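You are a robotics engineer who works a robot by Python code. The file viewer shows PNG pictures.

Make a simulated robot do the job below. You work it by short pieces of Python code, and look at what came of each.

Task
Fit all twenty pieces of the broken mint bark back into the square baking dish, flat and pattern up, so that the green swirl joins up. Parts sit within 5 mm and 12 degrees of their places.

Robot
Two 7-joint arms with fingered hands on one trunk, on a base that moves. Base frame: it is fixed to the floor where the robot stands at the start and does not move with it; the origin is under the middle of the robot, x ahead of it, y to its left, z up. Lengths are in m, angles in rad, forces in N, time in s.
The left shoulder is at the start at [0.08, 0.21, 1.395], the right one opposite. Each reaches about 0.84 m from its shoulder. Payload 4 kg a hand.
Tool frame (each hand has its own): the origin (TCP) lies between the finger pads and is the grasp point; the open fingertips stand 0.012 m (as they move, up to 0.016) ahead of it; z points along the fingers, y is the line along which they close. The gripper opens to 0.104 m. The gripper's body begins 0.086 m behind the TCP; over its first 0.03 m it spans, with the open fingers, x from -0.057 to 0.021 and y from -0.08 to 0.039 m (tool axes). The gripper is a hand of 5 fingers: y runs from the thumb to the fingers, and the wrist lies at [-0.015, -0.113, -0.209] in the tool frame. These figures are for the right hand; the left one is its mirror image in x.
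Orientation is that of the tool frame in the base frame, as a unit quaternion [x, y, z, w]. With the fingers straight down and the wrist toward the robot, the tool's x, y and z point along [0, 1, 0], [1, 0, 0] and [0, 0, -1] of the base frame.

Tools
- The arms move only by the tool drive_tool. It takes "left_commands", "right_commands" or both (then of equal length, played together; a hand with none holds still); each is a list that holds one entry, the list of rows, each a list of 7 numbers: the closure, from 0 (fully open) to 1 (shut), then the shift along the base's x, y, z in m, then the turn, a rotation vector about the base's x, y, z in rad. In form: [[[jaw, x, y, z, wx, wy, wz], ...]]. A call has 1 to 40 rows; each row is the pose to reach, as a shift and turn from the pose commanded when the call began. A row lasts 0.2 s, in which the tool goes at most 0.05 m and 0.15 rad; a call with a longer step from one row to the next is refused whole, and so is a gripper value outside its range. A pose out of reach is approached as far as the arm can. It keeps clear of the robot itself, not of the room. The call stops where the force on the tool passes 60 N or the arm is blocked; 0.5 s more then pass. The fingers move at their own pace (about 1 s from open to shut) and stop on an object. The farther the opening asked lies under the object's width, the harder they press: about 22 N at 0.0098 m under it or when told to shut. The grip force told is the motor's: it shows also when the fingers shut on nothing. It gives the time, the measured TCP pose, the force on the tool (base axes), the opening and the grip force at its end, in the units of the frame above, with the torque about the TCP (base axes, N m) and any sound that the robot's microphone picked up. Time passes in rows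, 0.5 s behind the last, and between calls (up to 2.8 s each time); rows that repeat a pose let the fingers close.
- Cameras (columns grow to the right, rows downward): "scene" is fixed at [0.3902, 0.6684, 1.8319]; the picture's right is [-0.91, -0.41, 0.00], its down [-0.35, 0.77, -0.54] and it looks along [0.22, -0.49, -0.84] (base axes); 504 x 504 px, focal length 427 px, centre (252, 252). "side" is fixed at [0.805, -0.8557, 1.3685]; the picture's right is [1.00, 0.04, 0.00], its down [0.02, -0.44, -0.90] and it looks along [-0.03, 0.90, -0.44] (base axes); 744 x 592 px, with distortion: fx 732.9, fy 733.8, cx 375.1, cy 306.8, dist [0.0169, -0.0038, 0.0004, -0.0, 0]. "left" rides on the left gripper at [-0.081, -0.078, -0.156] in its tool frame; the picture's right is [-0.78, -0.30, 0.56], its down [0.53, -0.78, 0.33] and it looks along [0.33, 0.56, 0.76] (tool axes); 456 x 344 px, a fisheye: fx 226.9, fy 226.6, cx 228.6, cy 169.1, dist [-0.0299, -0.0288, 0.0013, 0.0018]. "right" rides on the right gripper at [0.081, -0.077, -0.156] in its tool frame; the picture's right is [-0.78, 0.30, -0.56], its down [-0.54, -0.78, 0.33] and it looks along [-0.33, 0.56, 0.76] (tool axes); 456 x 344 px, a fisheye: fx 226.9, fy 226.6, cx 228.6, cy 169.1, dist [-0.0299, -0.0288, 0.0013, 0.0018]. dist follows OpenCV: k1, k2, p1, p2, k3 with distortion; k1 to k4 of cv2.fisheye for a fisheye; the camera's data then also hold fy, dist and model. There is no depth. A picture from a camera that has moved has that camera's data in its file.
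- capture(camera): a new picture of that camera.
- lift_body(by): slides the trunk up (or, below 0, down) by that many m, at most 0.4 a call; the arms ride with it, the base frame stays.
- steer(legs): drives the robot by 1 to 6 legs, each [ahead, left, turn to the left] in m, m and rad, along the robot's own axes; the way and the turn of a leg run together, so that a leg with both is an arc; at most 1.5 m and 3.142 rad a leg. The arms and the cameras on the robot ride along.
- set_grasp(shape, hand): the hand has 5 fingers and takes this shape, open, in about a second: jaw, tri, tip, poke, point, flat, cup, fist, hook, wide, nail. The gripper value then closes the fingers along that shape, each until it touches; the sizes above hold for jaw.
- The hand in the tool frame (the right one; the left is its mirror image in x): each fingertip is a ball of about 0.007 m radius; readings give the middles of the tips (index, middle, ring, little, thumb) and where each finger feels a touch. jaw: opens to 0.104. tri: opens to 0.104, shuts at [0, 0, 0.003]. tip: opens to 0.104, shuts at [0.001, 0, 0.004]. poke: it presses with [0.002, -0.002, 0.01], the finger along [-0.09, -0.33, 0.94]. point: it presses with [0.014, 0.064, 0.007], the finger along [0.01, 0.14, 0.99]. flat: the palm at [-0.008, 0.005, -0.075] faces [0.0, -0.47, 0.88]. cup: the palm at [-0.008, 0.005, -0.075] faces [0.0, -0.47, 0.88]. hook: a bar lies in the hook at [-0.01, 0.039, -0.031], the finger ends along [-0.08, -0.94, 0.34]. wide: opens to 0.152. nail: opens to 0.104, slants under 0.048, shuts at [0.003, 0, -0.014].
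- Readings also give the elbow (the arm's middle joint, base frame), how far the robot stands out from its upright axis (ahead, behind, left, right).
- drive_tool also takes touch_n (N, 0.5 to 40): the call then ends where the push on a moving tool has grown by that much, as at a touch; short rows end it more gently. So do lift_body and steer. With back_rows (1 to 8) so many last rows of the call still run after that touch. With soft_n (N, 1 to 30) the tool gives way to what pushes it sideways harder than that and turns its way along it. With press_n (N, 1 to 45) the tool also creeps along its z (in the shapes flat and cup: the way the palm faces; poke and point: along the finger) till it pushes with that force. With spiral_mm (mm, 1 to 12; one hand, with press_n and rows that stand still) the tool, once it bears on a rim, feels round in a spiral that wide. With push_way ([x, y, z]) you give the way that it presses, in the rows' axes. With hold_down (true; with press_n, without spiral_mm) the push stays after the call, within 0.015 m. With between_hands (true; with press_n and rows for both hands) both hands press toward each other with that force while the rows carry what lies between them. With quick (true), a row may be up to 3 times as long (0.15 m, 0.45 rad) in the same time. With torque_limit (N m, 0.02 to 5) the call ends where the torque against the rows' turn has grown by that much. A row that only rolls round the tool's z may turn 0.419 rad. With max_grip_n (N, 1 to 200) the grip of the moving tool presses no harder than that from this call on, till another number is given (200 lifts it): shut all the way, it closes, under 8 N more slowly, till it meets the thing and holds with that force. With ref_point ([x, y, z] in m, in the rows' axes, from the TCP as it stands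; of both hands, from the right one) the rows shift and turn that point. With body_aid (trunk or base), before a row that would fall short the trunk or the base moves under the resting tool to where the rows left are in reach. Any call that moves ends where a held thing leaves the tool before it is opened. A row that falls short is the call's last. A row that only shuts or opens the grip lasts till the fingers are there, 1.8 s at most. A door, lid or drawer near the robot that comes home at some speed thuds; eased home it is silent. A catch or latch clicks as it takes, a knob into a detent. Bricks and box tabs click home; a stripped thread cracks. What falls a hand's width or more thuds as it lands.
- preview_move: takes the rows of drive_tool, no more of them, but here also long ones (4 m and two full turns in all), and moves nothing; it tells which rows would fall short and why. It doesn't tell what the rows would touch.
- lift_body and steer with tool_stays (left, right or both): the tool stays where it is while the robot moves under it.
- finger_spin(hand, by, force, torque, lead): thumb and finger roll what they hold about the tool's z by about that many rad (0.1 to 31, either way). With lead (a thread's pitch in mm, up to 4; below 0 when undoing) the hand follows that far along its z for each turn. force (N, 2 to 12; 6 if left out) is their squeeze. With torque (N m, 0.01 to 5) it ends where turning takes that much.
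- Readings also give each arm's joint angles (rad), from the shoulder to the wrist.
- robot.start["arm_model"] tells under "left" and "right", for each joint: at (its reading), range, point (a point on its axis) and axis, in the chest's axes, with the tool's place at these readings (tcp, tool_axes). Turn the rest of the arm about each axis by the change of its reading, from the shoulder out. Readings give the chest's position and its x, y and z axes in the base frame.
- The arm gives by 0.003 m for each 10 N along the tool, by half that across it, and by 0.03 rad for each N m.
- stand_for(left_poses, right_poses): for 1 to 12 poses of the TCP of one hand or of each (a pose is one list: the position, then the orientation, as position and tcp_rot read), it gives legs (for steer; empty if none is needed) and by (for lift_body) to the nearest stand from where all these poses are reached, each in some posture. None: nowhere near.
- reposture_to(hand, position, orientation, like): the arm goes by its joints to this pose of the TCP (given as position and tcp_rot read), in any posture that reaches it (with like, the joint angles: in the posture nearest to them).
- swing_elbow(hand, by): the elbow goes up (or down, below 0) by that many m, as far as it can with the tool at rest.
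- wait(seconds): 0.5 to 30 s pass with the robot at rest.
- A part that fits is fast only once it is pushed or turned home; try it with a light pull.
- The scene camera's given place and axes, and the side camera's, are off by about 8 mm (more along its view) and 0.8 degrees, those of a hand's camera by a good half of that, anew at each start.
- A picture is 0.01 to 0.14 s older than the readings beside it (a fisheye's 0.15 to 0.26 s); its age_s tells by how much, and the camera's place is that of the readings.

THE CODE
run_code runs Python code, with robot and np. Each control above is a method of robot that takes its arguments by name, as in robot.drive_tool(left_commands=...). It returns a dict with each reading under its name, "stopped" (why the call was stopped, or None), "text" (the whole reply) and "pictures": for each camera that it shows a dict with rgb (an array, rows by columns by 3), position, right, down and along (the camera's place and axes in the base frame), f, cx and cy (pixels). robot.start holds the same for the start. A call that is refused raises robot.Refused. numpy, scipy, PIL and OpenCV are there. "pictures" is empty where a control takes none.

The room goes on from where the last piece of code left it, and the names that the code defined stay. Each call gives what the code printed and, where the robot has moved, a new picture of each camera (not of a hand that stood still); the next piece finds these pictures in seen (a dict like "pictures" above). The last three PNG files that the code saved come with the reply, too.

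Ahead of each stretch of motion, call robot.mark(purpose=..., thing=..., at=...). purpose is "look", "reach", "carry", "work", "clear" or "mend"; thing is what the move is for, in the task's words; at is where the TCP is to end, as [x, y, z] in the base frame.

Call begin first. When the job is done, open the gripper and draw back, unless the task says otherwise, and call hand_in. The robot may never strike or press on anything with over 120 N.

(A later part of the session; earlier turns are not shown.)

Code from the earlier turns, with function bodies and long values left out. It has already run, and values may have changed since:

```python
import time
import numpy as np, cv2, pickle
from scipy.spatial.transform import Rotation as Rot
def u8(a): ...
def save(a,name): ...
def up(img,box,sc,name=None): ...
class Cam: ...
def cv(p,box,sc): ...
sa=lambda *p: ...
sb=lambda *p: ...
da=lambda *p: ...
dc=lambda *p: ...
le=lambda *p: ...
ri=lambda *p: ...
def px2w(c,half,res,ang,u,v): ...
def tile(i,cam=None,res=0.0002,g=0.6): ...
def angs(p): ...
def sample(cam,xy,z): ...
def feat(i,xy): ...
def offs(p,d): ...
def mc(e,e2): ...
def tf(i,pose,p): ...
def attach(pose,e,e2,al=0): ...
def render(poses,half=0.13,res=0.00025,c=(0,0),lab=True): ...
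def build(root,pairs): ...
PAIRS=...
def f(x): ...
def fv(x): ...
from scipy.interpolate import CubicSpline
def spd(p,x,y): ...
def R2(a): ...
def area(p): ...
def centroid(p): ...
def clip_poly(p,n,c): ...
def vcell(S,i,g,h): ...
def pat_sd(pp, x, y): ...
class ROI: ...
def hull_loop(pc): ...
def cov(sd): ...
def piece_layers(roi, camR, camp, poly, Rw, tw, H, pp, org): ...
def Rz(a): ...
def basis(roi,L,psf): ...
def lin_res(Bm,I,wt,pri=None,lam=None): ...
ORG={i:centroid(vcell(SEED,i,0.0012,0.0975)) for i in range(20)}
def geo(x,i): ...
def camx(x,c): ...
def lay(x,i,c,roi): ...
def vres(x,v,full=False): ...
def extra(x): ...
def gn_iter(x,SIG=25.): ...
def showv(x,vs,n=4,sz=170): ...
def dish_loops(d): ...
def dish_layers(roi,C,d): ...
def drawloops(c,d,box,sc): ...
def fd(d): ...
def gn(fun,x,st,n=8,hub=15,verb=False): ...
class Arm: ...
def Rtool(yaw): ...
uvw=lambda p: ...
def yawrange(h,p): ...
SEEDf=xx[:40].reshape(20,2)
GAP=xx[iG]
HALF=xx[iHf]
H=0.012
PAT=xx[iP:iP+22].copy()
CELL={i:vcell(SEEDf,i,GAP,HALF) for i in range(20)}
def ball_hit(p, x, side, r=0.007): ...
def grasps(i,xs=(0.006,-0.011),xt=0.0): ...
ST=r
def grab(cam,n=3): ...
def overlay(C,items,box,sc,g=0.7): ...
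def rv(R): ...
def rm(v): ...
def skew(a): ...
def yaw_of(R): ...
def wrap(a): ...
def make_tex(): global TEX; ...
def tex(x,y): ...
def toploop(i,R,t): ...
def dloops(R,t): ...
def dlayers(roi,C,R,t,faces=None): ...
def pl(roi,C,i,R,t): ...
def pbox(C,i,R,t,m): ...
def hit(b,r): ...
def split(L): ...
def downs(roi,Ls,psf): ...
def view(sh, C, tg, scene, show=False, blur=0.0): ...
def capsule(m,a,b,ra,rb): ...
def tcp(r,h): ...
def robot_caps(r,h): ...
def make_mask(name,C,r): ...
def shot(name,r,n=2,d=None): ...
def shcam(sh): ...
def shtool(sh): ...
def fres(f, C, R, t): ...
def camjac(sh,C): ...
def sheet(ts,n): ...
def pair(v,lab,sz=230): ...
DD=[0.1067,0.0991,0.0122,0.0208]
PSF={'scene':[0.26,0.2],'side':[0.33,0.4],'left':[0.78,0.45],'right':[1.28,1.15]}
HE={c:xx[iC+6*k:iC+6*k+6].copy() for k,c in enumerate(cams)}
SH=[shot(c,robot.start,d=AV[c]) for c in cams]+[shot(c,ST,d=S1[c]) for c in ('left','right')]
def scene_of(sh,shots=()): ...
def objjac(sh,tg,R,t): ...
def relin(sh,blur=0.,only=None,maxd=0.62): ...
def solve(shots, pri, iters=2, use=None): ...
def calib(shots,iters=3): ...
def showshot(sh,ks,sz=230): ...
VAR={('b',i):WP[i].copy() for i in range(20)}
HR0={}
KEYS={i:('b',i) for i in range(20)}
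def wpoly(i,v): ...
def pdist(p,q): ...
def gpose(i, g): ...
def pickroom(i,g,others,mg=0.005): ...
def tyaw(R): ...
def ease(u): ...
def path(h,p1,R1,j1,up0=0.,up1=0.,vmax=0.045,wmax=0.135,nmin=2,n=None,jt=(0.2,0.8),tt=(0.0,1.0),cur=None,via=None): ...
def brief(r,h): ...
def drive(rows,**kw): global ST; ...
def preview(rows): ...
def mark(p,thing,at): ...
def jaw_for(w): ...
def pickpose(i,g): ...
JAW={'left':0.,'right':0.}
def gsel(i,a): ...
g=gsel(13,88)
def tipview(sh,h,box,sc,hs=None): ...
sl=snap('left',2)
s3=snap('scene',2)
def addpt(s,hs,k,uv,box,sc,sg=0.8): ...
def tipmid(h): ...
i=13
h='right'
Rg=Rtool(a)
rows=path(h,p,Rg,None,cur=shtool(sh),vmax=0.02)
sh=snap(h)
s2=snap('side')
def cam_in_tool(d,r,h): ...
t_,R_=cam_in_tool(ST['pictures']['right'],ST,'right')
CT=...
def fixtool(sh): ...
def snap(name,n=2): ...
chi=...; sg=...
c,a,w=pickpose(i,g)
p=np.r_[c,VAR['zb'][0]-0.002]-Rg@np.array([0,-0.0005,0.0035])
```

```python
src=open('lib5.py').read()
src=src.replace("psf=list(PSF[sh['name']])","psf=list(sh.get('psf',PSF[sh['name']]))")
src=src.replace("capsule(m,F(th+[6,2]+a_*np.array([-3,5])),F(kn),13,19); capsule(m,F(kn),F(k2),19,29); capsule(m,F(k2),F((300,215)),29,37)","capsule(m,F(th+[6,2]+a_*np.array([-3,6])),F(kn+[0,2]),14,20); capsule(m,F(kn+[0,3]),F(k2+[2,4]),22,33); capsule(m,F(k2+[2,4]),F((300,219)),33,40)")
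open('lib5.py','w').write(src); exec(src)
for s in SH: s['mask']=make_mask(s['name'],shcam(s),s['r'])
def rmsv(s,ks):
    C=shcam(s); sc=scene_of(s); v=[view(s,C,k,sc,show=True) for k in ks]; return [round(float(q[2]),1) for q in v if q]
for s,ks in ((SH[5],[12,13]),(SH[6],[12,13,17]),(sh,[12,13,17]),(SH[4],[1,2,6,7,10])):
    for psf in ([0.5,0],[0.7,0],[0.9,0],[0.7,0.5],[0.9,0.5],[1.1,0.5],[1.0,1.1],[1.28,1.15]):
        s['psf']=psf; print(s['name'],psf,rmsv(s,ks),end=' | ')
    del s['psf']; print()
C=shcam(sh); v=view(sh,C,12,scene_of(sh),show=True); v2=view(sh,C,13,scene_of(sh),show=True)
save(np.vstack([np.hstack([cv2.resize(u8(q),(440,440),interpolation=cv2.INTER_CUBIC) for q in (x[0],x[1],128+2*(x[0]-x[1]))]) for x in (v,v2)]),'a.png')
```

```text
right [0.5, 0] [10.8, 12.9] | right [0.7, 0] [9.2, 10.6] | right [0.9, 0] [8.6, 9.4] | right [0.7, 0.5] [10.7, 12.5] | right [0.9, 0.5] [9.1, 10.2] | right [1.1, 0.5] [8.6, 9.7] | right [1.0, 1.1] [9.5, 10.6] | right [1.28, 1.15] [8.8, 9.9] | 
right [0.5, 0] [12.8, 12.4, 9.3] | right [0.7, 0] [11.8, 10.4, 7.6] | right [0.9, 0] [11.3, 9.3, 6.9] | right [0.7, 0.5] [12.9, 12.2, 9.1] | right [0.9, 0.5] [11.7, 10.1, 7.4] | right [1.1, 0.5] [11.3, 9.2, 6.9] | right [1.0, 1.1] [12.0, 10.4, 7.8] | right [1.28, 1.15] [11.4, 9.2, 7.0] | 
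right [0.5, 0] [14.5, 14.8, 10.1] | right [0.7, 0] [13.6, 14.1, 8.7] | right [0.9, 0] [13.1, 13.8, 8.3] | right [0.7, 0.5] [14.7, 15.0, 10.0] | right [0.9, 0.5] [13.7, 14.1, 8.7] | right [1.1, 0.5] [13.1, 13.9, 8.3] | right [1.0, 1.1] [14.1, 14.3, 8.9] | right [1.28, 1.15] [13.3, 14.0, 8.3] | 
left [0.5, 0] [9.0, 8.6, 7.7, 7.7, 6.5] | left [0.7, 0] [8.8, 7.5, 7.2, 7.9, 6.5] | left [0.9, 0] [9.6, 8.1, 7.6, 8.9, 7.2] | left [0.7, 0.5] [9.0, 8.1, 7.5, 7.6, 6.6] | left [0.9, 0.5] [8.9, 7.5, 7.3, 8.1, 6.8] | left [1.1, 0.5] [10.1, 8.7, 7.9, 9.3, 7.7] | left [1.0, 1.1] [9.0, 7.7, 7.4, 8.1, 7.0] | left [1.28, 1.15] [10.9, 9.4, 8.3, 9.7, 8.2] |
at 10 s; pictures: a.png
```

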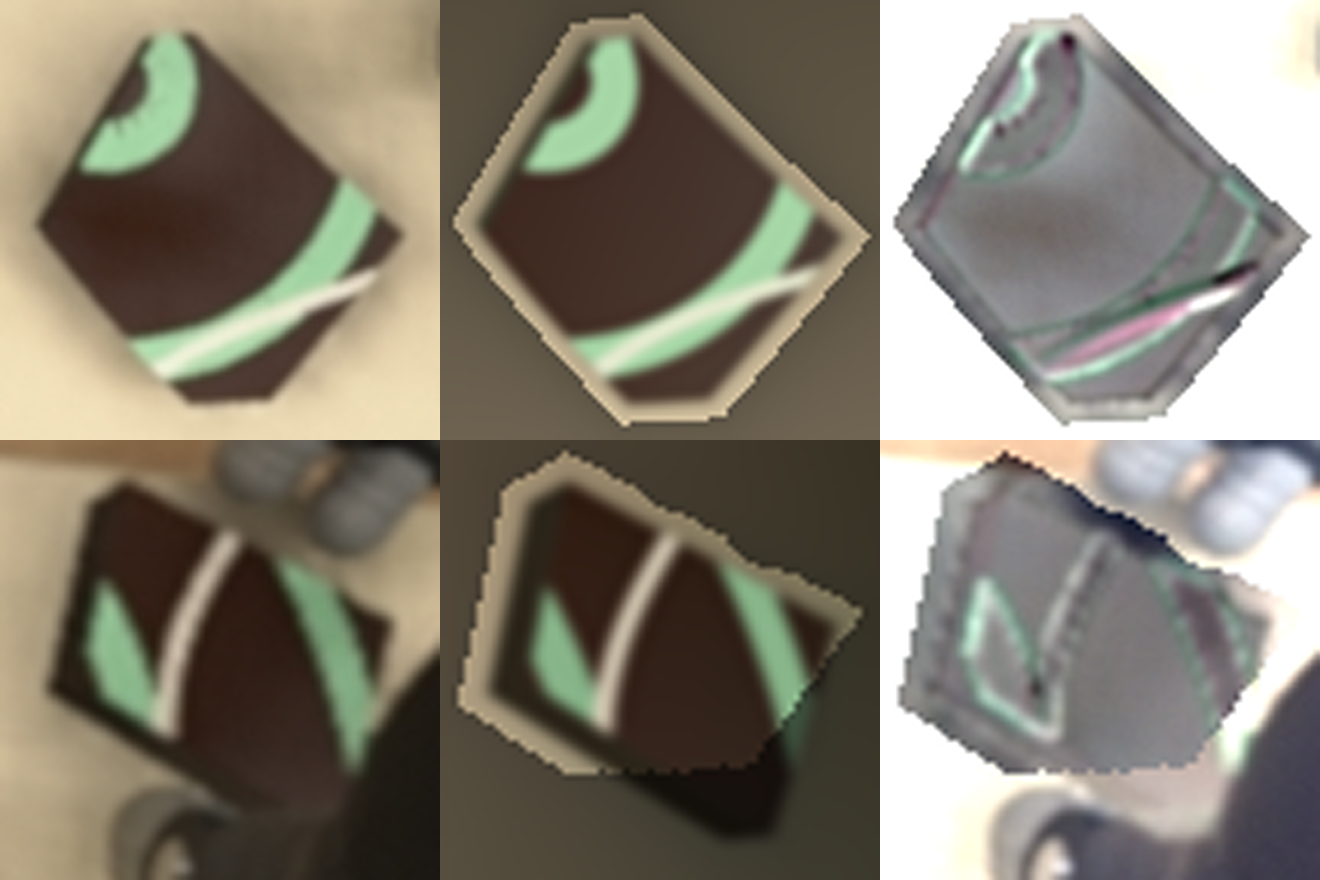

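```python
GAM={'scene':1.,'side':1.,'left':1.,'right':1.}
src=open('lib5.py').read()
src=src.replace("def view(sh,C,tg,scene,show=False,blur=0.):","""def lin_res(Bm,I,wt,pri,lam,gm=1.):
    if gm==1:
        Bw=Bm*wt[:,None]; Iw=I*wt[:,None]
        col=np.linalg.solve(Bw.T@Bw+np.diag(lam),Bw.T@Iw+lam[:,None]*pri)
        return (Bw@col-Iw),col
    lum=np.maximum(I.mean(1),30)/255; w=wt*lum**(1-gm)/gm; Bw=Bm*w[:,None]; Iw=255*(np.maximum(I,0)/255)**gm*w[:,None]
    lam=lam*((np.maximum(pri.mean(1),60)/255)**(1-gm)/gm)**2*np.where(pri.mean(1)>0,1,0.1)
    col=np.linalg.solve(Bw.T@Bw+np.diag(lam),Bw.T@Iw+lam[:,None]*255*(pri/255)**gm)
    return (ungam(Bm@col,gm)-I)*wt[:,None],col
def ungam(a,gm): return a if gm==1 else 255*(np.maximum(a,0.02)/255)**(1/gm)
def view(sh,C,tg,scene,show=False,blur=0.,fn=False):
    gm=GAM[sh['name']]""")
src=src.replace("lin_res(B0[m],Im,wt,pri,lam)","lin_res(B0[m],Im,wt,pri,lam,gm)").replace("lin_res(B[m],Im,wt,pri,lam)","lin_res(B[m],Im,wt,pri,lam,gm)")
src=src.replace("mo=B0@col;","mo=ungam(B0@col,gm);")
src=src.replace("    if show:\n","    if fn: return (lambda R,t:lin_res(bas(R,t)[m],Im,wt,pri,lam,gm)[0].ravel()),rms,raw\n    if show:\n")
open('lib5.py','w').write(src); exec(src)
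def ownfit(s,k,n=3):
    C=shcam(s); sc=scene_of(s)
    for it in range(n):
        f=view(s,C,k,sc); xi=np.linalg.solve(f['W'].T@f['W']+np.diag(1/np.array([.003]*3+[.01,.01,.01])**2),f['W'].T@f['b']); R,t,l=sc[k]
        sc[k]=(rm(C.R@xi[3:])@R,t+C.R@xi[:3],l)
    return view(s,C,k,sc,show=True)[2]
for s,ks,sgs in ((sh,[12,13,17],(0.75,0.9,1.05)),(SH[4],[1,2,6,7],(0.5,0.65,0.8)),(SH[1],[12,14,17,18],(0.15,0.3)),(SH[0],[5,6,9,10],(0.15,0.3))):
    for gm in (1,1.5,2.2):
        GAM[s['name']]=gm; o=[]
        for sg_ in sgs:
            s['psf']=[sg_,0 if s['name'] in CT else PSF[s['name']][1]]; o.append(np.round([ownfit(s,k) for k in ks],1))
        print(s['name'],gm,*o)
    del s['psf']; GAM[s['name']]=1.
```

```text
right 1 [11.6 13.8  8.2] [11.2 13.6  8. ] [11.1 13.8  8. ]
right 1.5 [11.  13.6  7.5] [10.7 13.9  7.6] [10.7 14.8  7.9]
right 2.2 [11.  16.4  7.7] [11.  17.4  8.2] [11.4 20.   9.1]
left 1 [9.  8.6 7.8 7.7] [8.8 7.5 7.1 7.8] [9.2 7.5 7.1 8.4]
left 1.5 [8.1 8.  7.6 7.7] [8.3 7.3 7.2 7.9] [9.1 7.8 7.4 8.6]
left 2.2 [8.1 8.  7.8 8.1] [9.3 8.3 7.8 8.5] [11.   9.6  8.5  9.5]
side 1 [15.7 15.5 11.5 12.9] [13.9 14.6 10.3 12.3]
side 1.5 [17.2 16.7 12.8 14.6] [14.9 15.2 10.9 13.3]
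side 2.2 [20.6 20.3 15.6 18.5] [18.6 19.  14.3 17.3]
scene 1 [ 8.9 10.6  8.3  9.4] [ 8.9 11.2  8.6  9.9]
scene 1.5 [ 8.8 10.5  8.4  9.3] [ 8.9 11.1  8.7  9.5]
scene 2.2 [ 9.2 11.2  9.  10. ] [ 9.3 11.5  9.4  9.9]
at 10 s; pictures: none, as the robot has not moved
```

```python
PSF={'scene':[0.2,0.2],'side':[0.33,0.4],'left':[0.68,0],'right':[0.9,0]}
WK=np.linspace(-0.11,0.11,12)
def pat_sd2(pp,x,y):
    dx=x-pp[0]; dy=y-pp[1]; r=np.hypot(dx,dy)+1e-9; th=-np.arctan2(dy,dx)
    ph=(r-pp[2])/pp[3]-th/(2*np.pi); k=np.round(ph); rc=r-(ph-k)*pp[3]
    b=pp[3]/(2*np.pi); d=np.abs(ph-k)*pp[3]*np.maximum(rc,0.002)/np.sqrt(np.maximum(rc,0.002)**2+b*b)
    g=np.maximum(d-pp[4],(pp[6]-rc)*1.5); w=np.full_like(g,1.0); xm,ym=float(np.mean(x)),float(np.mean(y))
    for m in range(3):
        o,a,A_,kk,f=pp[7+5*m:12+5*m]
        if x.shape!=(961,961) and abs(xm*np.cos(a)-ym*np.sin(a)-o)>0.06: continue
        u=x*np.cos(a)-y*np.sin(a); s=x*np.sin(a)+y*np.cos(a); ss_=np.linspace(-0.14,0.14,141)
        cur=o+A_*np.sin(kk*ss_+f)+CubicSpline(WK,pp[22+12*m:34+12*m],bc_type='natural')(np.clip(ss_,-0.11,0.11))
        w=np.minimum(w,np.abs(np.interp(s,ss_,cur)-u)/np.interp(s,ss_,np.sqrt(1+np.gradient(cur,ss_)**2))-pp[5])
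    return g,w
pat_sd=pat_sd2; PAT=np.r_[PAT[:22],np.zeros(36)]; make_tex(); tex0=tex
def set_shape(z,only=None):
    global SEEDf,GAP,HALF,H,PAT
    SEEDf=z[:40].reshape(20,2); GAP,HALF,H=z[40:43]; PAT=z[43:]
    for j in (range(20) if only is None else [only]): CELL[j]=vcell(SEEDf,j,GAP,HALF)
NBR={i:sorted({b[0] for a,b in PAIRS if a[0]==i}|{a[0] for a,b in PAIRS if b[0]==i}) for i in range(20)}
def refine_shape(vs):
    global tex
    z=np.r_[SEEDf.ravel(),GAP,HALF,H,PAT]; n=len(z); A_=np.zeros((n,n)); b_=np.zeros(n); tex=lambda x,y:pat_sd(PAT,x,y); tot=[]
    try:
      for s,k in vs:
        set_shape(z); C=shcam(s); sc=scene_of(s); o=view(s,C,k,sc,fn=True)
        if o is None or o[2]>22: continue
        fn,rms,raw=o; R,t,_=sc[k]; r0=fn(R,t); tot.append(raw); d=np.linalg.norm(t-C.p); st=0.2*d/C.fx
        w_=(t-C.p)/d; a=np.cross(w_,[0.1,0.05,1]); a/=np.linalg.norm(a); Jn=[]
        for v,sn in ((a,0.002),(np.cross(w_,a),0.002),(w_,0.0012*d)):
            e=st*(1 if sn==0.002 else 4); Jn.append((fn(R,t+v*e)-r0)/e*sn)
        Jn.append((fn(Rz(0.005)@R,t)-r0)/0.005*0.03)
        q=np.array([0.1,0,0])
        m=int(np.argmin([abs(ORG[k][0]*np.cos(PAT[8+5*j])-ORG[k][1]*np.sin(PAT[8+5*j])-PAT[7+5*j]) for j in range(3)])); s0=ORG[k][0]*np.sin(PAT[8+5*m])+ORG[k][1]*np.cos(PAT[8+5*m])
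        idx=[2*j+e for j in [k]+NBR[k] for e in (0,1)]+[40,41,42]+list(range(43,50))+[43+22+12*m+j for j in range(12) if abs(WK[j]-s0)<0.05]; J=[]
        for j in idx:
            z1=z.copy(); e=min(st,2e-4)*(0.4 if j==46 else 1); z1[j]+=e; set_shape(z1,k); J.append((fn(R,t)-r0)/e*1e-3)
        sgm=3*max(rms,5)*(1.5 if s['name'] not in CT else np.sqrt(max(1,0.4/d))); J=np.array(J).T/sgm; Jn=np.array(Jn).T/sgm; r0=r0/sgm
        K=np.linalg.inv(Jn.T@Jn+np.eye(4)); X_=J.T@Jn
        A_[np.ix_(idx,idx)]+=J.T@J-X_@K@X_.T; b_[idx]+=J.T@r0-X_@K@(Jn.T@r0)
    finally:
        tex=tex0; set_shape(z)
    P_=np.full(n,1/1.0**2); b_[65:]+=z[65:]*1e3/0.7**2; P_[65:]=1/0.7**2; P_[49]=20
    d=-np.linalg.solve(A_+np.diag(P_),b_)*1e-3; set_shape(z+d); make_tex()
    print('views',len(tot),'rms %.2f'%np.mean(tot),'gap/half/H',(z+d)[40:43].round(5),'pat',(PAT[:7]*1e3).round(2),'max step',np.abs(d[:40]).max().round(5))
t0=time.time()
for it in range(3):
    for s in SH:
        if s is not s3 and s is not sl: relin(s,only=None if s['name'] in CT or s['r']['t']==0 else [])
    sg,chi=calib(SH)
    refine_shape([(s,f['tg']) for s in SH if s is not sl for f in s['f'] if f['tg']!='D']); print(chi,VAR['zb'],round(time.time()-t0))
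print((PAT[22:]*1e3).round(1).reshape(3,12))
```

```text
views 70 rms 11.46 gap/half/H [0.00131 0.09795 0.01189] pat [-7.93 11.81 -8.86 34.21  3.63  1.48  2.77] max step 0.00048
0.34238844670331037 [0.88390413] 21
views 70 rms 11.22 gap/half/H [0.0013  0.09801 0.01183] pat [-7.94 11.86 -8.88 34.24  3.64  1.49  2.62] max step 0.00029
0.3459675863084124 [0.8838737] 44
views 70 rms 11.21 gap/half/H [0.0013  0.09806 0.01179] pat [-7.95 11.89 -8.9  34.26  3.65  1.49  2.6 ] max step 0.00015
0.3398299506142797 [0.88385426] 66
[[-0.1  1.   0.4 -0.1  0.4  0.2 -0.1  0.6  0.8  0.1  0.4 -0.2]
 [ 0.4 -0.3  0.3  0.3 -0.1  0.3 -0.4 -0.1  0.2  0.1 -0.3 -0.4]
 [-0.7  0.5  0.1 -0.3  0.  -0.5 -1.2 -0.1  0.2 -0.4  0.3  0. ]]
at 10 s; pictures: none, as the robot has not moved
```

```python
GR={i:grasps(i,(0.0085,-0.0085),0.0) for i in range(20)}
for it in range(2): relin(sh); sg,chi=calib(SH)
i=13; c,a,w=pickpose(i,g); p=np.r_[c,VAR['zb'][0]-0.002]-Rg@np.array([0,-0.0005,0.0035]); d=p-shtool(sh)[1]; print(d)
d=[float(v) for v in d]
r=drive({h:[[JAW[h]]+d+[0,0,0],[1.0]+d+[0,0,0],[1.0]+d+[0,0,0]]},max_grip_n=6)
print(r['text'])
sh=snap(h); s2=snap('side')
def local(shots,free,only=None,iters=3,blur=0):
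    pri={k:(VAR[k].copy(),np.array(s_)) for k,s_ in free.items()}
    for it in range(iters):
        for s in shots: relin(s,blur=blur if it==0 else 0,only=only,maxd=0.4)
        sg,chi=solve(shots,pri)
    for s in shots: print('  ',s['name'],(s['dl']*1e3).round(1),' '.join('%s:%.1f/%d'%(f['tg'],f['chi'],f['rms']) for f in s['f']))
    return sg
VAR['b',i,1]=VAR['b',i].copy(); sh['keys'][i]=s2['keys'][i]=('b',i,1)
sg=local([sh,s2],{('b',i,1):[0.003,0.003,0.1]},only=[12,13,14,15,16,17,18,19],blur=1.5,iters=4)
print((VAR['b',i,1]-VAR['b',i])*[1e3,1e3,57.3],shtool(sh)[1]-p)
save(tipview(sh,'right',(170,120,320,290),6,sh),'a.png'); save(tipview(s2,'right',(440,300,570,430),8,sh),'b.png')
```

```text
[-0.00104184 -0.00101029 -0.00209306]
right t11.8 p[ 0.9359 -0.0755  0.8841] yaw-14.5 tilt[-0.1 -0.1] op27.9 gf6.1 F[0.1, -0.2, -0.4] tipz[3.8 3.7 3.1]
   ["right joints allow a turn about the tool's z of: [2.269, -2.269]", 'right_touch: [[0.009, 0.0153, 0.0044], [-0.009, 0.0166, 0.0043], -, -, [0.0, -0.0187, 0.0033]]']
t: 11.8
left_position: [0.5893, 0.3366, 1.0904]
left_tcp_rot: [0.55, 0.835, -0.001, 0.0]
left_contact_force: [0.6, -0.3, 0.5]
left_mean force: [-0.22, -0.04, -0.3]
left_moment: [0.01, -0.02, -0.01]
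left_opening: 0.1024
left_grasp_force: 0.0
left_shape: tri
left_fingertips: [[-0.0082, 0.0584, 0.0028], [0.0088, 0.0592, 0.0043], [0.0244, -0.0071, -0.0553], [0.0358, -0.0074, -0.0622], [-0.0004, -0.0597, 0.0025]]
left_joint angles: [0.456, 0.36, -0.22, 2.299, 0.234, -2.0, -0.056]
left_elbow: [0.3674, 0.2447, 1.0275]
right_position: [0.9359, -0.0755, 0.8841]
right_tcp_rot: [0.651, 0.759, -0.001, 0.0]
right_contact_force: [0.1, -0.2, -0.4]
right_mean force: [0.18, -0.07, 0.2]
right_moment: [0.03, 0.05, 0.07]
right_opening: 0.0279
right_grasp_force: 6.1
right_shape: tri
right_fingertips: [[0.009, 0.02, 0.0038], [-0.0092, 0.0208, 0.0037], [-0.0256, -0.0082, -0.0614], [-0.0363, -0.0079, -0.0684], [-0.0002, -0.0252, 0.0031]]
right_touch: [[0.009, 0.0153, 0.0044], [-0.009, 0.0166, 0.0043], -, -, [0.0, -0.0187, 0.0033]]
right_joint angles: [0.267, 0.298, -0.19, 1.456, -0.065, -1.114, 0.197]
right_elbow: [0.5488, -0.2035, 1.0215]
right joints allow a turn about the tool's z of: [2.269, -2.269]
trunk travel left (down, up): [-0.69, 0.15]
robot x, y, heading: [0.3199, -0.0498, 0.406]
stands out: [0.609, 0.27, 0.31, 0.333]
chest position: [0.3243, -0.0466, 1.3153]
chest axes: [[0.9182, 0.3962, -0.0021], [-0.3962, 0.9182, 0.0], [0.0019, 0.0009, 1.0]]
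   right [-0.1  1.2 -0.7  1.  -0.7  1.1] 12:1.0/10 13:0.4/9 17:0.4/7
   side [0. 0. 0. 0. 0. 0.] 12:0.7/14 13:0.9/12 14:0.2/11 15:0.2/11 16:0.4/16 17:0.4/10 18:0.4/12 19:0.3/14
[-1.96833459 -0.64035848  0.99343765] [ 0.00047425 -0.00042201 -0.00065626]
at 12 s; pictures: scene, right, side, a.png, b.png
```

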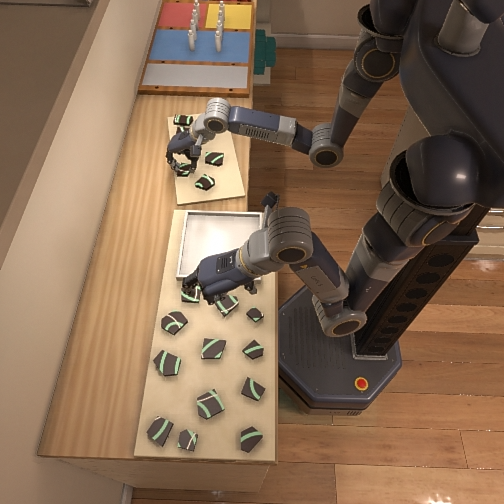

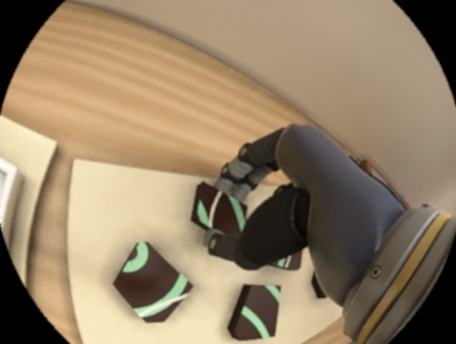

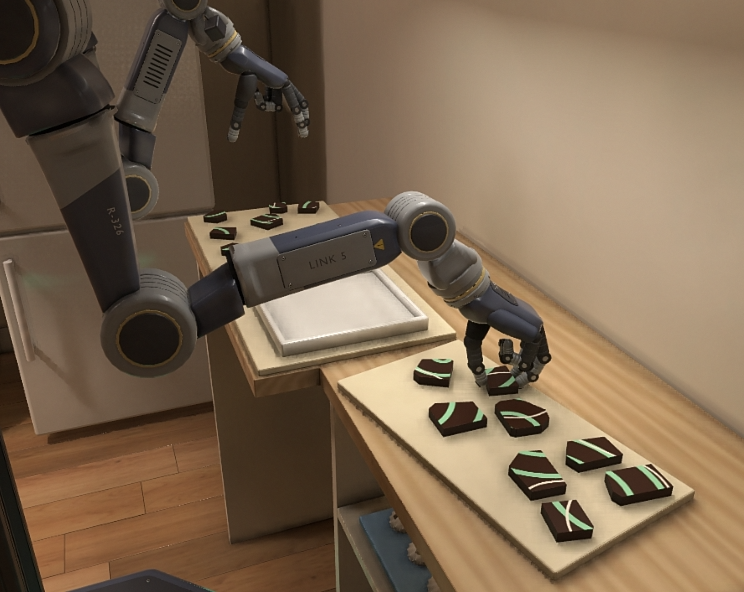

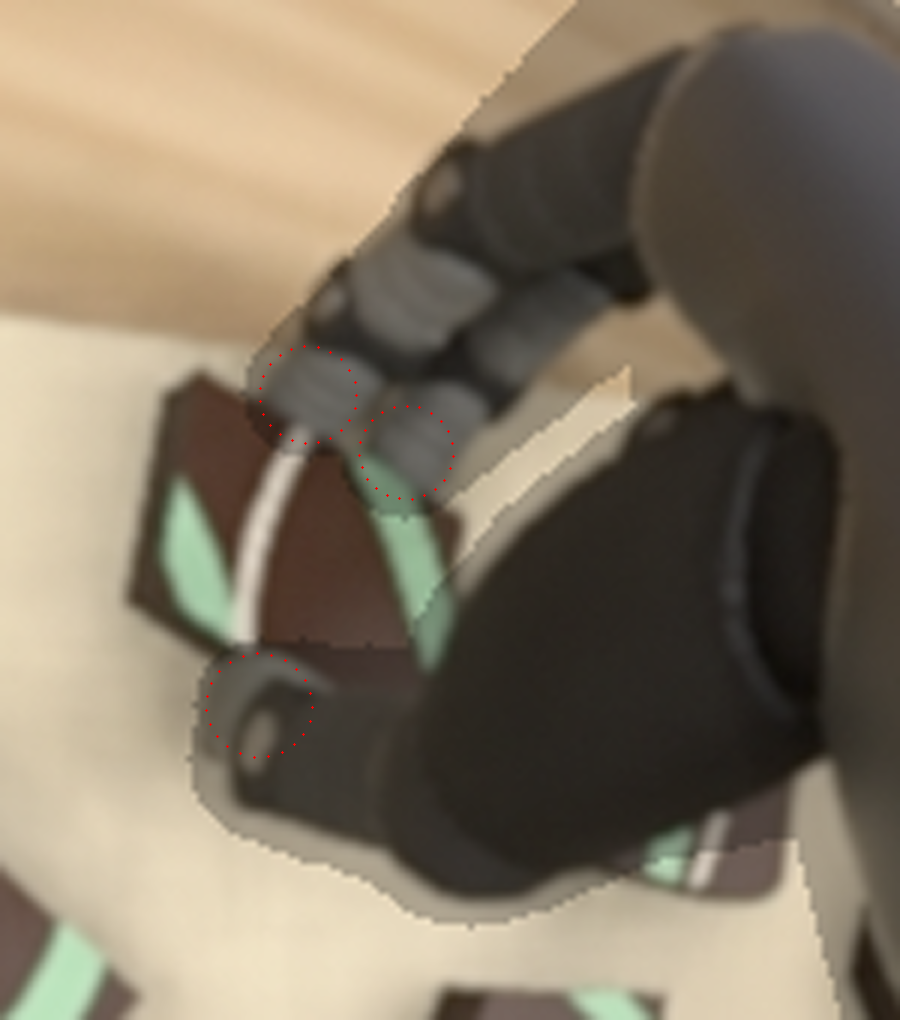

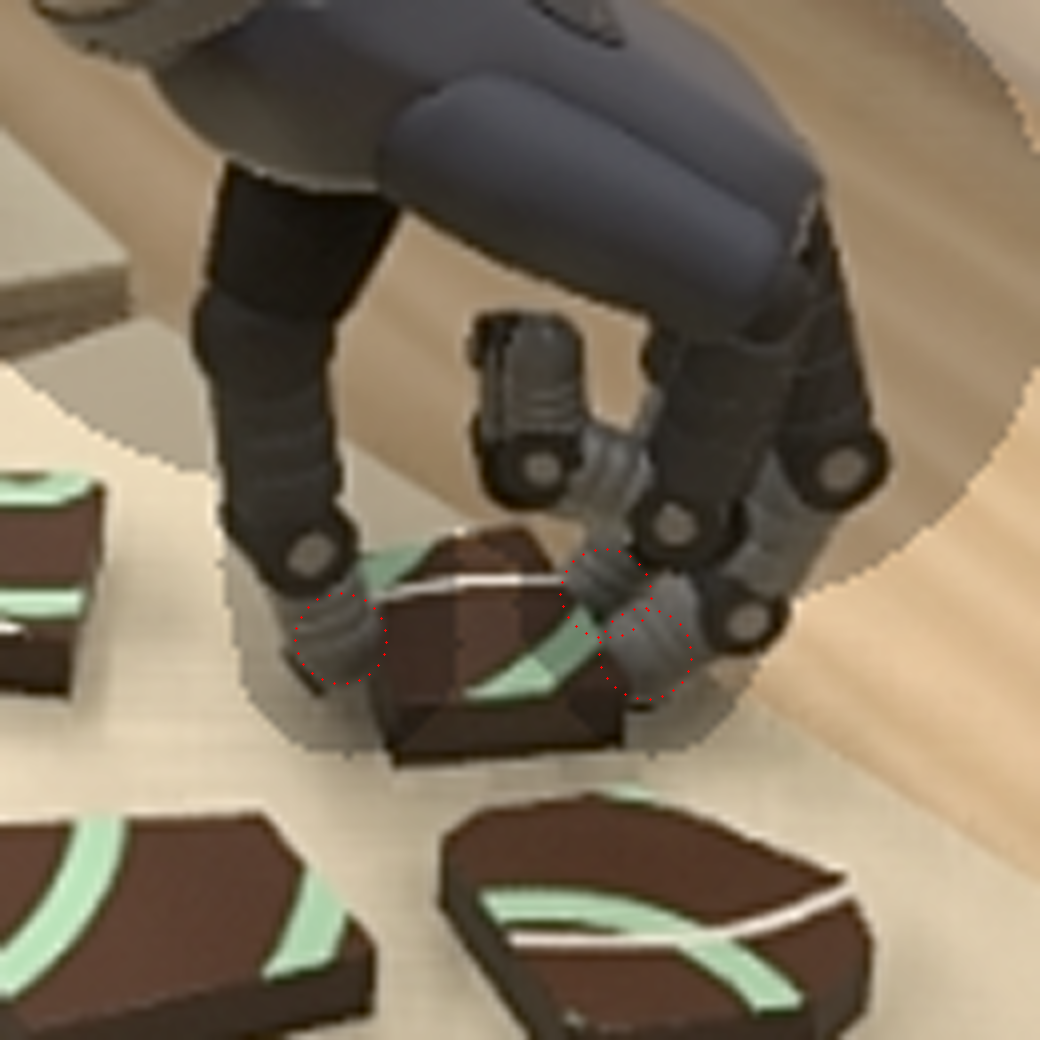

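```python
def attach_held(i,h,sh):
    R,t,_=scene_of(sh)[i]; Rt,pt=shtool(sh); k=('h',i,h); VAR[k]=np.r_[Rt.T@(t-pt),0,0,0]; HR0[k]=Rt.T@R; KEYS[i]=k
    print('in hand',(VAR[k][:3]*1e3).round(1)); return k
def nominal(i):
    D=VAR['D']; return np.r_[D[:2]+R2(D[2])@ORG[i],D[2]]
def tool_for(k,pose,ztop):
    # tool pose that puts the held piece level at pose (x,y,yaw) with its top at ztop
    Rt=Rz(pose[2])@(rm(VAR[k][3:])@HR0[k]).T
    return Rt,np.r_[pose[:2],ztop]-Rt@VAR[k][:3]
k=attach_held(13,h,sh)
tc=np.array([q for q in ST['right_touch'] if q is not None and len(q)==3]); print(ST['right_touch'])
Rk=HR0[k]; pt_=(np.c_[CELL[i]-ORG[i],np.zeros(len(CELL[i]))]@Rk.T+VAR[k][:3])[:,:2]; print('touch distance',[round(pdist(pt_,q)*1e3,2) for q in tc])
po_=nominal(13); po_[:2]+=R2(VAR['D'][2])@np.array([-0.001,-0.001])
Rg,p=tool_for(k,po_,VAR['D'][3]+H+0.009); Rg=Rtool(tyaw(Rg))
rows=path(h,p,Rg,None,up0=0.07,up1=0.05,tt=(0.08,0.92),cur=shtool(sh)); print(len(rows),np.array(rows)[:,3].round(3)); print(preview({h:rows}))
```

```text
in hand [ 0.2 -2.9  0.9]
[[0.009, 0.0153, 0.0044], [-0.009, 0.0166, 0.0043], None, None, [0.0, -0.0187, 0.0033]]
touch distance [1.88, 2.31, -1.28]
18 [0.006 0.019 0.029 0.039 0.046 0.051 0.055 0.058 0.06  0.061 0.061 0.06
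 0.058 0.055 0.049 0.043 0.035 0.029]
every row is in reach
right fingertips at the last pose, as now bent (base frame): [[0.729, 0.244, 0.91], [0.746, 0.251, 0.91], [0.77, 0.23, 0.976], [0.781, 0.234, 0.982], [0.753, 0.205, 0.911]]
at 12 s; pictures: scene, side
```

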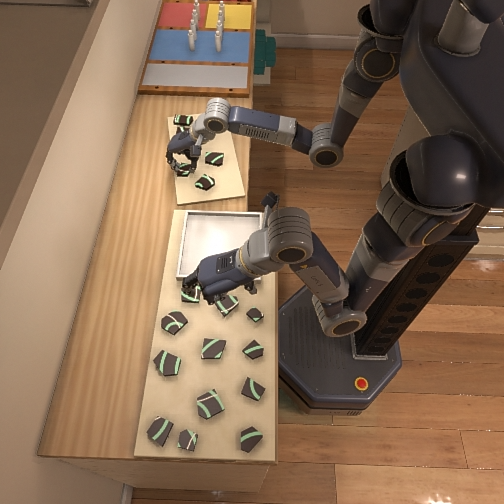

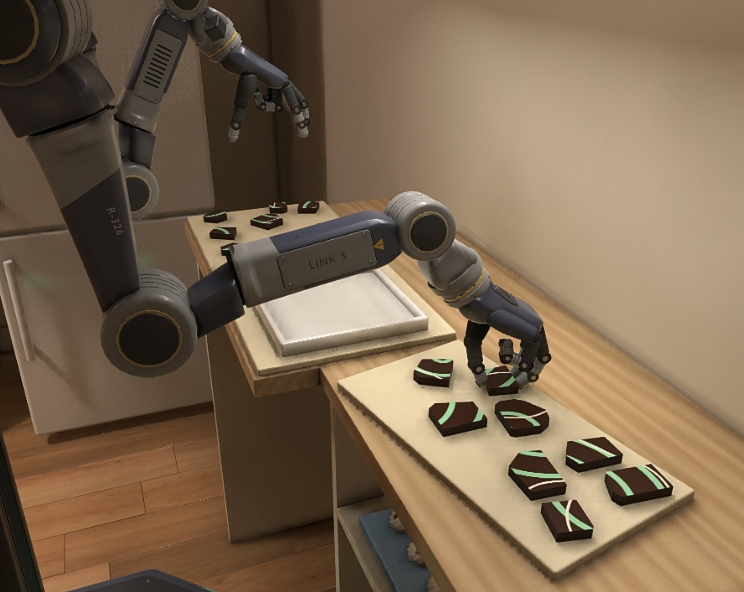

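```python
mark('carry','mint bark piece for the far left corner',p-[0,0,0.011])
r=drive({h:rows})
HS=[3e-4,3e-4,4e-4,0.015,0.015,0.015]
def look(h,free={},fixed=('side','scene'),blur=1.5,iters=4,only=None):
    sh=snap(h); ss=[sh]
    for c_ in fixed:
        s=snap(c_,1); s['mate']=sh; ss.append(s)
    sg=local(ss,free,only=only,blur=blur,iters=iters); return ss,sg
ss,sg=look(h,{k:HS},only=['D',13,3,7,2,11,6,1]); sh=ss[0]
def rel(i,sh):
    R,t,_=scene_of(sh)[i]; D=VAR['D']; e=R2(D[2]).T@(t[:2]-D[:2])-ORG[i]
    return 'piece %d off (%.1f, %.1f) mm, %.1f deg; bottom %.1f mm over the rim; tilt %s'%(i,e[0]*1e3,e[1]*1e3,np.degrees(wrap(yaw_of(R)-D[2])),(t[2]-H-D[3])*1e3,np.degrees(R2(D[2]).T@R[:2,2]).round(1))
print(VAR[k].round(4),sg[k].round(4),rel(13,sh))
save(sheet(sum([showshot(s,[13,'D'],330) for s in ss],[]),2),'a.png')
save(overlay(shcam(sh),[(l,(0,0,255)) for l in dloops(*scene_of(sh)['D'][:2])]+[(toploop(13,*scene_of(sh)[13][:2]),(255,0,0))],(60,80,330,344),4.5),'b.png')
```

```text
right t16.3 p[0.7446 0.2292 0.9128] yaw86.7 tilt[-0.   0.2] op29.1 gf5.8 F[0.1, -0.2, -0.9] tipz[3.8 3.8 3.1]
   ["right joints allow a turn about the tool's z of: [2.618, -0.873]", 'right_touch: [[0.0077, 0.0144, 0.0039], [-0.009, 0.0156, 0.004], -, -, [-0.0003, -0.0193, 0.0027]]']
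   right [-1.6  0.6  0.6  1.4 -0.5  2.9] D:1.3/8 1:0.7/9 2:0.5/6 3:1.8/11 6:0.7/8 7:0.7/6 11:0.9/6 13:0.4/8
   side [0. 0. 0. 0. 0. 0.] D:0.2/12 3:0.3/10
   scene [0. 0. 0. 0. 0. 0.] D:0.2/8 1:0.2/11 2:0.2/10 6:0.5/10 7:0.4/11 11:0.2/9
[ 0.     -0.0029  0.0007 -0.0107  0.0181  0.012 ] [0.0002 0.0002 0.0003 0.0106 0.0106 0.0069] piece 13 off (-1.5, -0.6) mm, -0.8 deg; bottom 8.5 mm over the rim; tilt [ 1.1 -1. ]
at 16 s; pictures: scene, right, side, a.png, b.png
```

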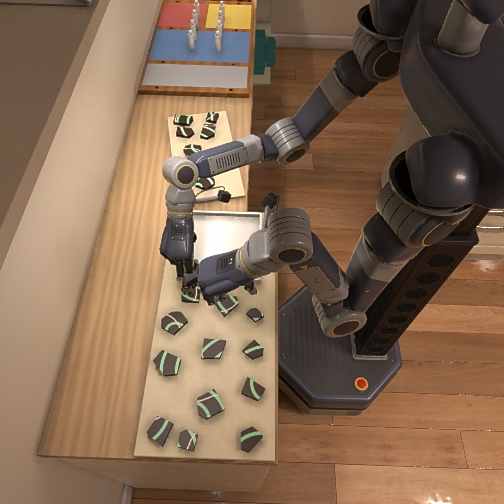

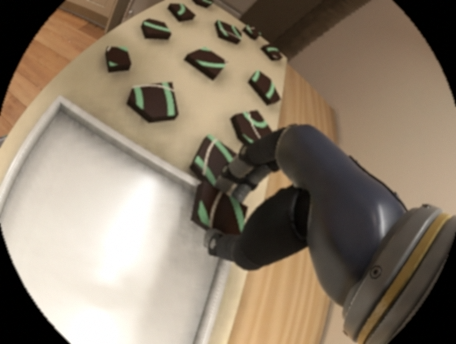

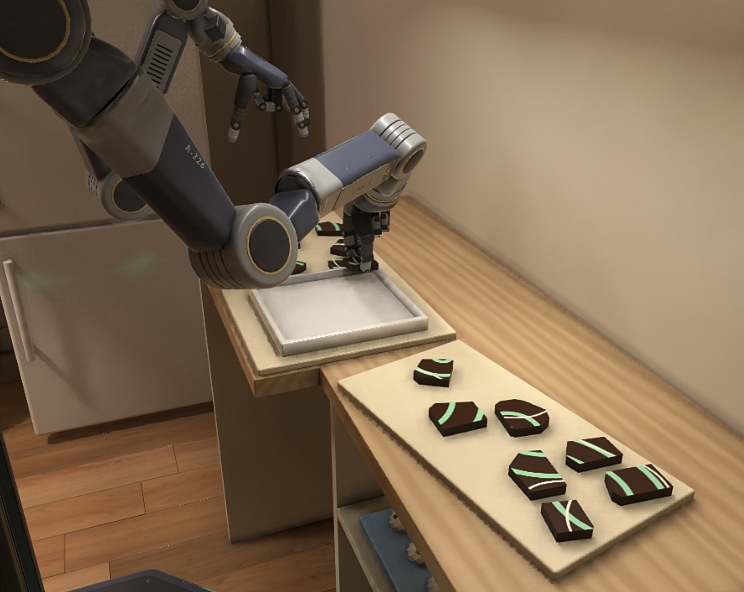

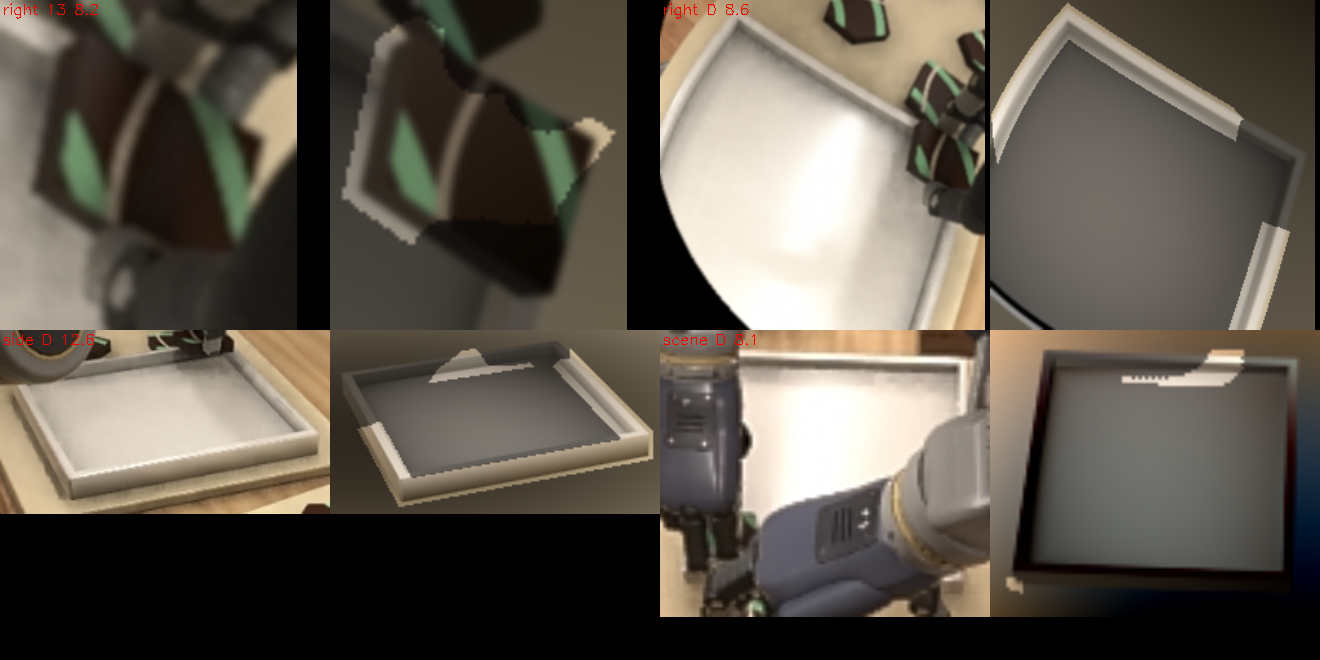

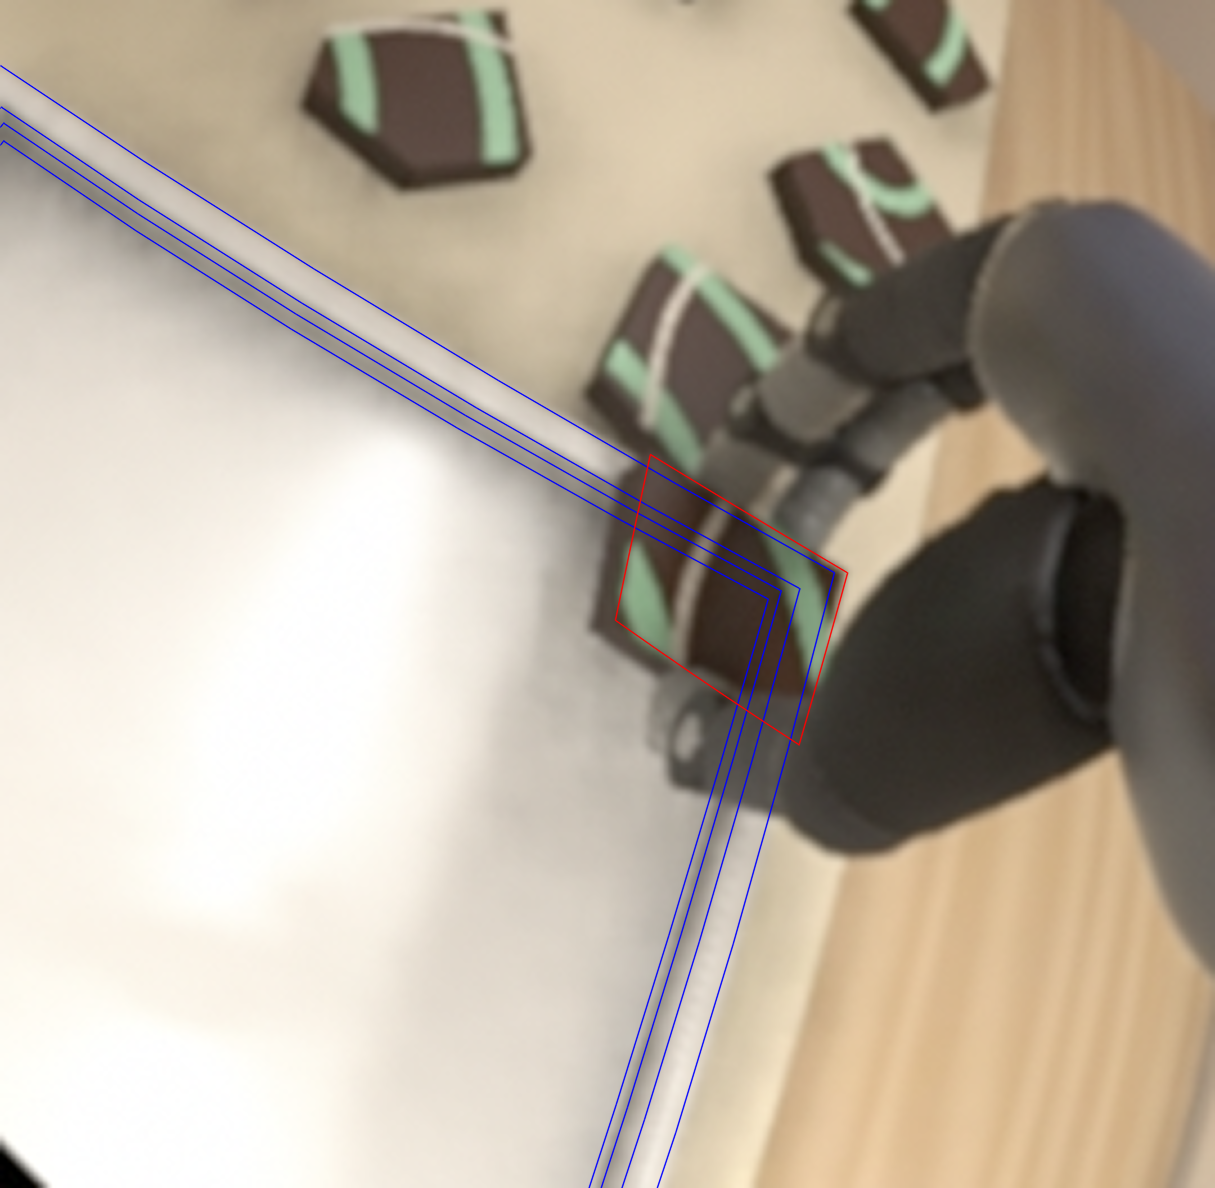

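```python
def refine_dish():
    global DD
    z=np.array(DD); A_=np.eye(4)/1.0**2; b_=np.zeros(4)
    for s in SH:
        if not any(f['tg']=='D' and f['n']>800 for f in s.get('f',[])): continue
        if s['name'] not in CT and s['r']['t']>0: continue
        C=shcam(s); sc=scene_of(s); DD=list(z); fn,rms,raw=view(s,C,'D',sc,fn=True); R,t,_=sc['D']; r0=fn(R,t); e=0.2*np.linalg.norm(t-C.p)/C.fx
        Jn=np.array([(fn(R,t+v*e)-r0)/e*0.0004 for v in np.eye(3)]).T; J=[]
        for j in range(4): DD=list(z+e*np.eye(4)[j]); J.append((fn(R,t)-r0)/e*1e-3)
        sgm=5*max(rms,6); J=np.array(J).T/sgm; Jn/=sgm; r0=r0/sgm; K=np.linalg.inv(Jn.T@Jn+np.eye(3)); X_=J.T@Jn
        Av=J.T@J-X_@K@X_.T; bv=J.T@r0-X_@K@(Jn.T@r0); A_+=Av; b_+=bv
        print('  ',s['name'],s['r']['t'],(-np.linalg.solve(Av+np.eye(4),bv)).round(2),end=';')
    DD=list(z-np.linalg.solve(A_,b_)*1e-3); print('\nDD',np.round(DD,5))
src=open('lib6.py').read()
src=src.replace("if k in ('zb','D') or k[0]=='b': pri","if k in ('zb','D') or k[0]=='b': pri")
for it in range(3):
    for s in SH:
        if s['name'] in CT and s is not sl or s['r']['t']==0: relin(s,only=[j for j in list(range(20))+['D'] if j=='D' or s['keys'][j][0]=='b'],maxd=0.62)
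    sg,chi=calib(SH); refine_dish()
print(chi,VAR['zb'],sg['zb'],VAR['D'],sg['D'])
for c_ in HE: print(c_,HE[c_].round(4),sg['he',c_].round(4))
for s in SH:
    if s['name'] in CT: print(s['name'],(s['dl']*1e3).round(1),((shtool(s)[1]-s['read'][1])*1e3).round(1),shtool(s)[1].round(4))
gs=[s for s in SH if s['name']=='right' and s['keys'][13]==('b',13,1)][0]; attach_held(13,h,gs)
sg=local([sh],{k:HS},only=['D',13,3,7,2,11,6,1]); print(VAR[k].round(4),rel(13,sh))
C=shcam(sh); v=view(sh,C,'D',scene_of(sh),show=True)
save(np.hstack([cv2.resize(u8(q),None,fx=2.8,fy=2.8,interpolation=cv2.INTER_CUBIC) for q in (v[0],v[1])]),'a.png')
```

```text
scene 0.0 [ 0.1   0.34 -0.12  0.16];   side 0.0 [ 0.05  0.33  0.13 -0.04];   left 0.0 [ 0.34  0.09 -0.33  1.35];   right 0.0 [ 0.47  0.16 -1.84  2.8 ];   left 6.3 [0.14 0.3  0.68 0.84];   right 6.3 [0.8  0.34 0.72 0.78];   right 8.6 [0.23 0.65 0.24 0.08];   left 8.6 [0.27 0.39 1.03 0.77];   right 9.9 [-0.04  0.24  0.13  2.16];   right 11.8 [0.07 0.33 0.18 2.43];   right 16.3 [ 0.25  0.78 -0.93 -0.  ];
DD [0.10684 0.09948 0.01227 0.02094]
   scene 0.0 [ 0.05  0.09 -0.06  0.12];   side 0.0 [-0.01  0.12  0.13  0.03];   left 0.0 [ 0.28 -0.2  -0.3   1.45];   right 0.0 [ 0.38 -0.07 -1.68  3.07];   left 6.3 [0.07 0.06 0.85 0.94];   right 6.3 [0.56 0.01 0.6  1.06];   right 8.6 [0.26 0.49 0.29 1.25];   left 8.6 [0.17 0.13 1.03 0.89];   right 9.9 [-0.09  0.23  0.18  1.53];   right 11.8 [0.   0.33 0.1  1.47];   right 16.3 [ 0.12  0.64 -0.7  -0.  ];
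DD [0.10689 0.09968 0.01235 0.02115]
   scene 0.0 [ 0.07  0.01 -0.    0.06];   side 0.0 [-0.05  0.01  0.07  0.13];   left 0.0 [ 0.27 -0.3  -0.24  1.46];   right 0.0 [ 0.38 -0.16 -1.68  3.2 ];   left 6.3 [ 0.1  -0.03  0.89  0.94];   right 6.3 [ 0.44 -0.14  0.55  1.09];   right 8.6 [0.1  0.41 0.44 1.62];   left 8.6 [0.19 0.02 0.97 0.87];   right 9.9 [-0.18  0.28 -0.01  1.33];   right 11.8 [-0.09  0.42  0.01  0.84];   right 16.3 [ 0.07  0.54 -0.45 -0.  ];
DD [0.10693 0.09981 0.01244 0.02143]
0.40537822653149463 [0.88386969] [0.00045943] [0.7084276  0.12369929 0.39777413 0.89196652] [0.00035116 0.00040386 0.00161864 0.00049479]
scene [ 0.0026  0.0034  0.0001  0.0059  0.0123 -0.0128] [0.0021 0.0011 0.0012 0.0009 0.0018 0.0014]
side [-0.0029  0.0018 -0.0034 -0.0046  0.0059  0.0035] [0.0012 0.0006 0.001  0.0005 0.0011 0.0007]
left [ 0.0002 -0.0033  0.0062  0.0014  0.0043 -0.0002] [0.0006 0.0006 0.0006 0.0019 0.0018 0.0017]
right [ 0.0034  0.002   0.0036  0.0013 -0.0043  0.0003] [0.0004 0.0004 0.0004 0.0014 0.0013 0.0014]
left [-0.7 -0.  -0.5  0.1  3.7  0. ] [-0.3 -1.5  0.8] [0.3974 0.2471 1.1709]
right [ 0.  -1.  -0.4 -4.8  0.5 -2.8] [ 0.1 -0.6 -0.4] [ 0.5248 -0.2132  1.1518]
left [ 0.8  0.4 -0.  -0.1 -1.8  0.3] [-0.1 -1.6  0.3] [0.5892 0.335  1.0907]
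right [ 0.6 -0.8 -0.2 -2.9 -3.1 -1. ] [ 0.1  0.9 -1.2] [ 0.8896 -0.0372  1.0717]
right [-0.   0.   0.5  2.9  1.5  3.2] [-0.5  0.8 -0.4] [ 0.9299 -0.0722  0.9267]
left [ 0.8  0.3 -0.4  0.5 -1.2 -0.3] [-0.1 -1.7 -0.1] [0.5892 0.3349 1.0903]
right [-0.2 -0.3  1.4  4.3  2.5 -0.4] [-0.   0.2 -0.9] [ 0.9361 -0.0732  0.8873]
right [-0.2  1.  -0.3  6.   1.9  1. ] [-0.5  1.1  1. ] [ 0.9354 -0.0744  0.8851]
right [-1.   0.4  0.1  3.9 -2.7  0.3] [-0.2  0.4 -0. ] [0.7444 0.2296 0.9128]
in hand [ 0.1 -2.6  1.2]
   right [-1.3  0.3  0.1  4.2 -3.3 -0.7] D:0.3/7 1:0.4/8 2:0.6/6 3:1.3/10 6:0.6/7 7:0.2/5 11:0.8/6 13:0.5/8
[-0.     -0.0025  0.0011 -0.0094  0.0201  0.0116] piece 13 off (-1.8, -0.0) mm, -0.9 deg; bottom 7.9 mm over the rim; tilt [ 0.7 -1.1]
at 16 s; pictures: a.png
```

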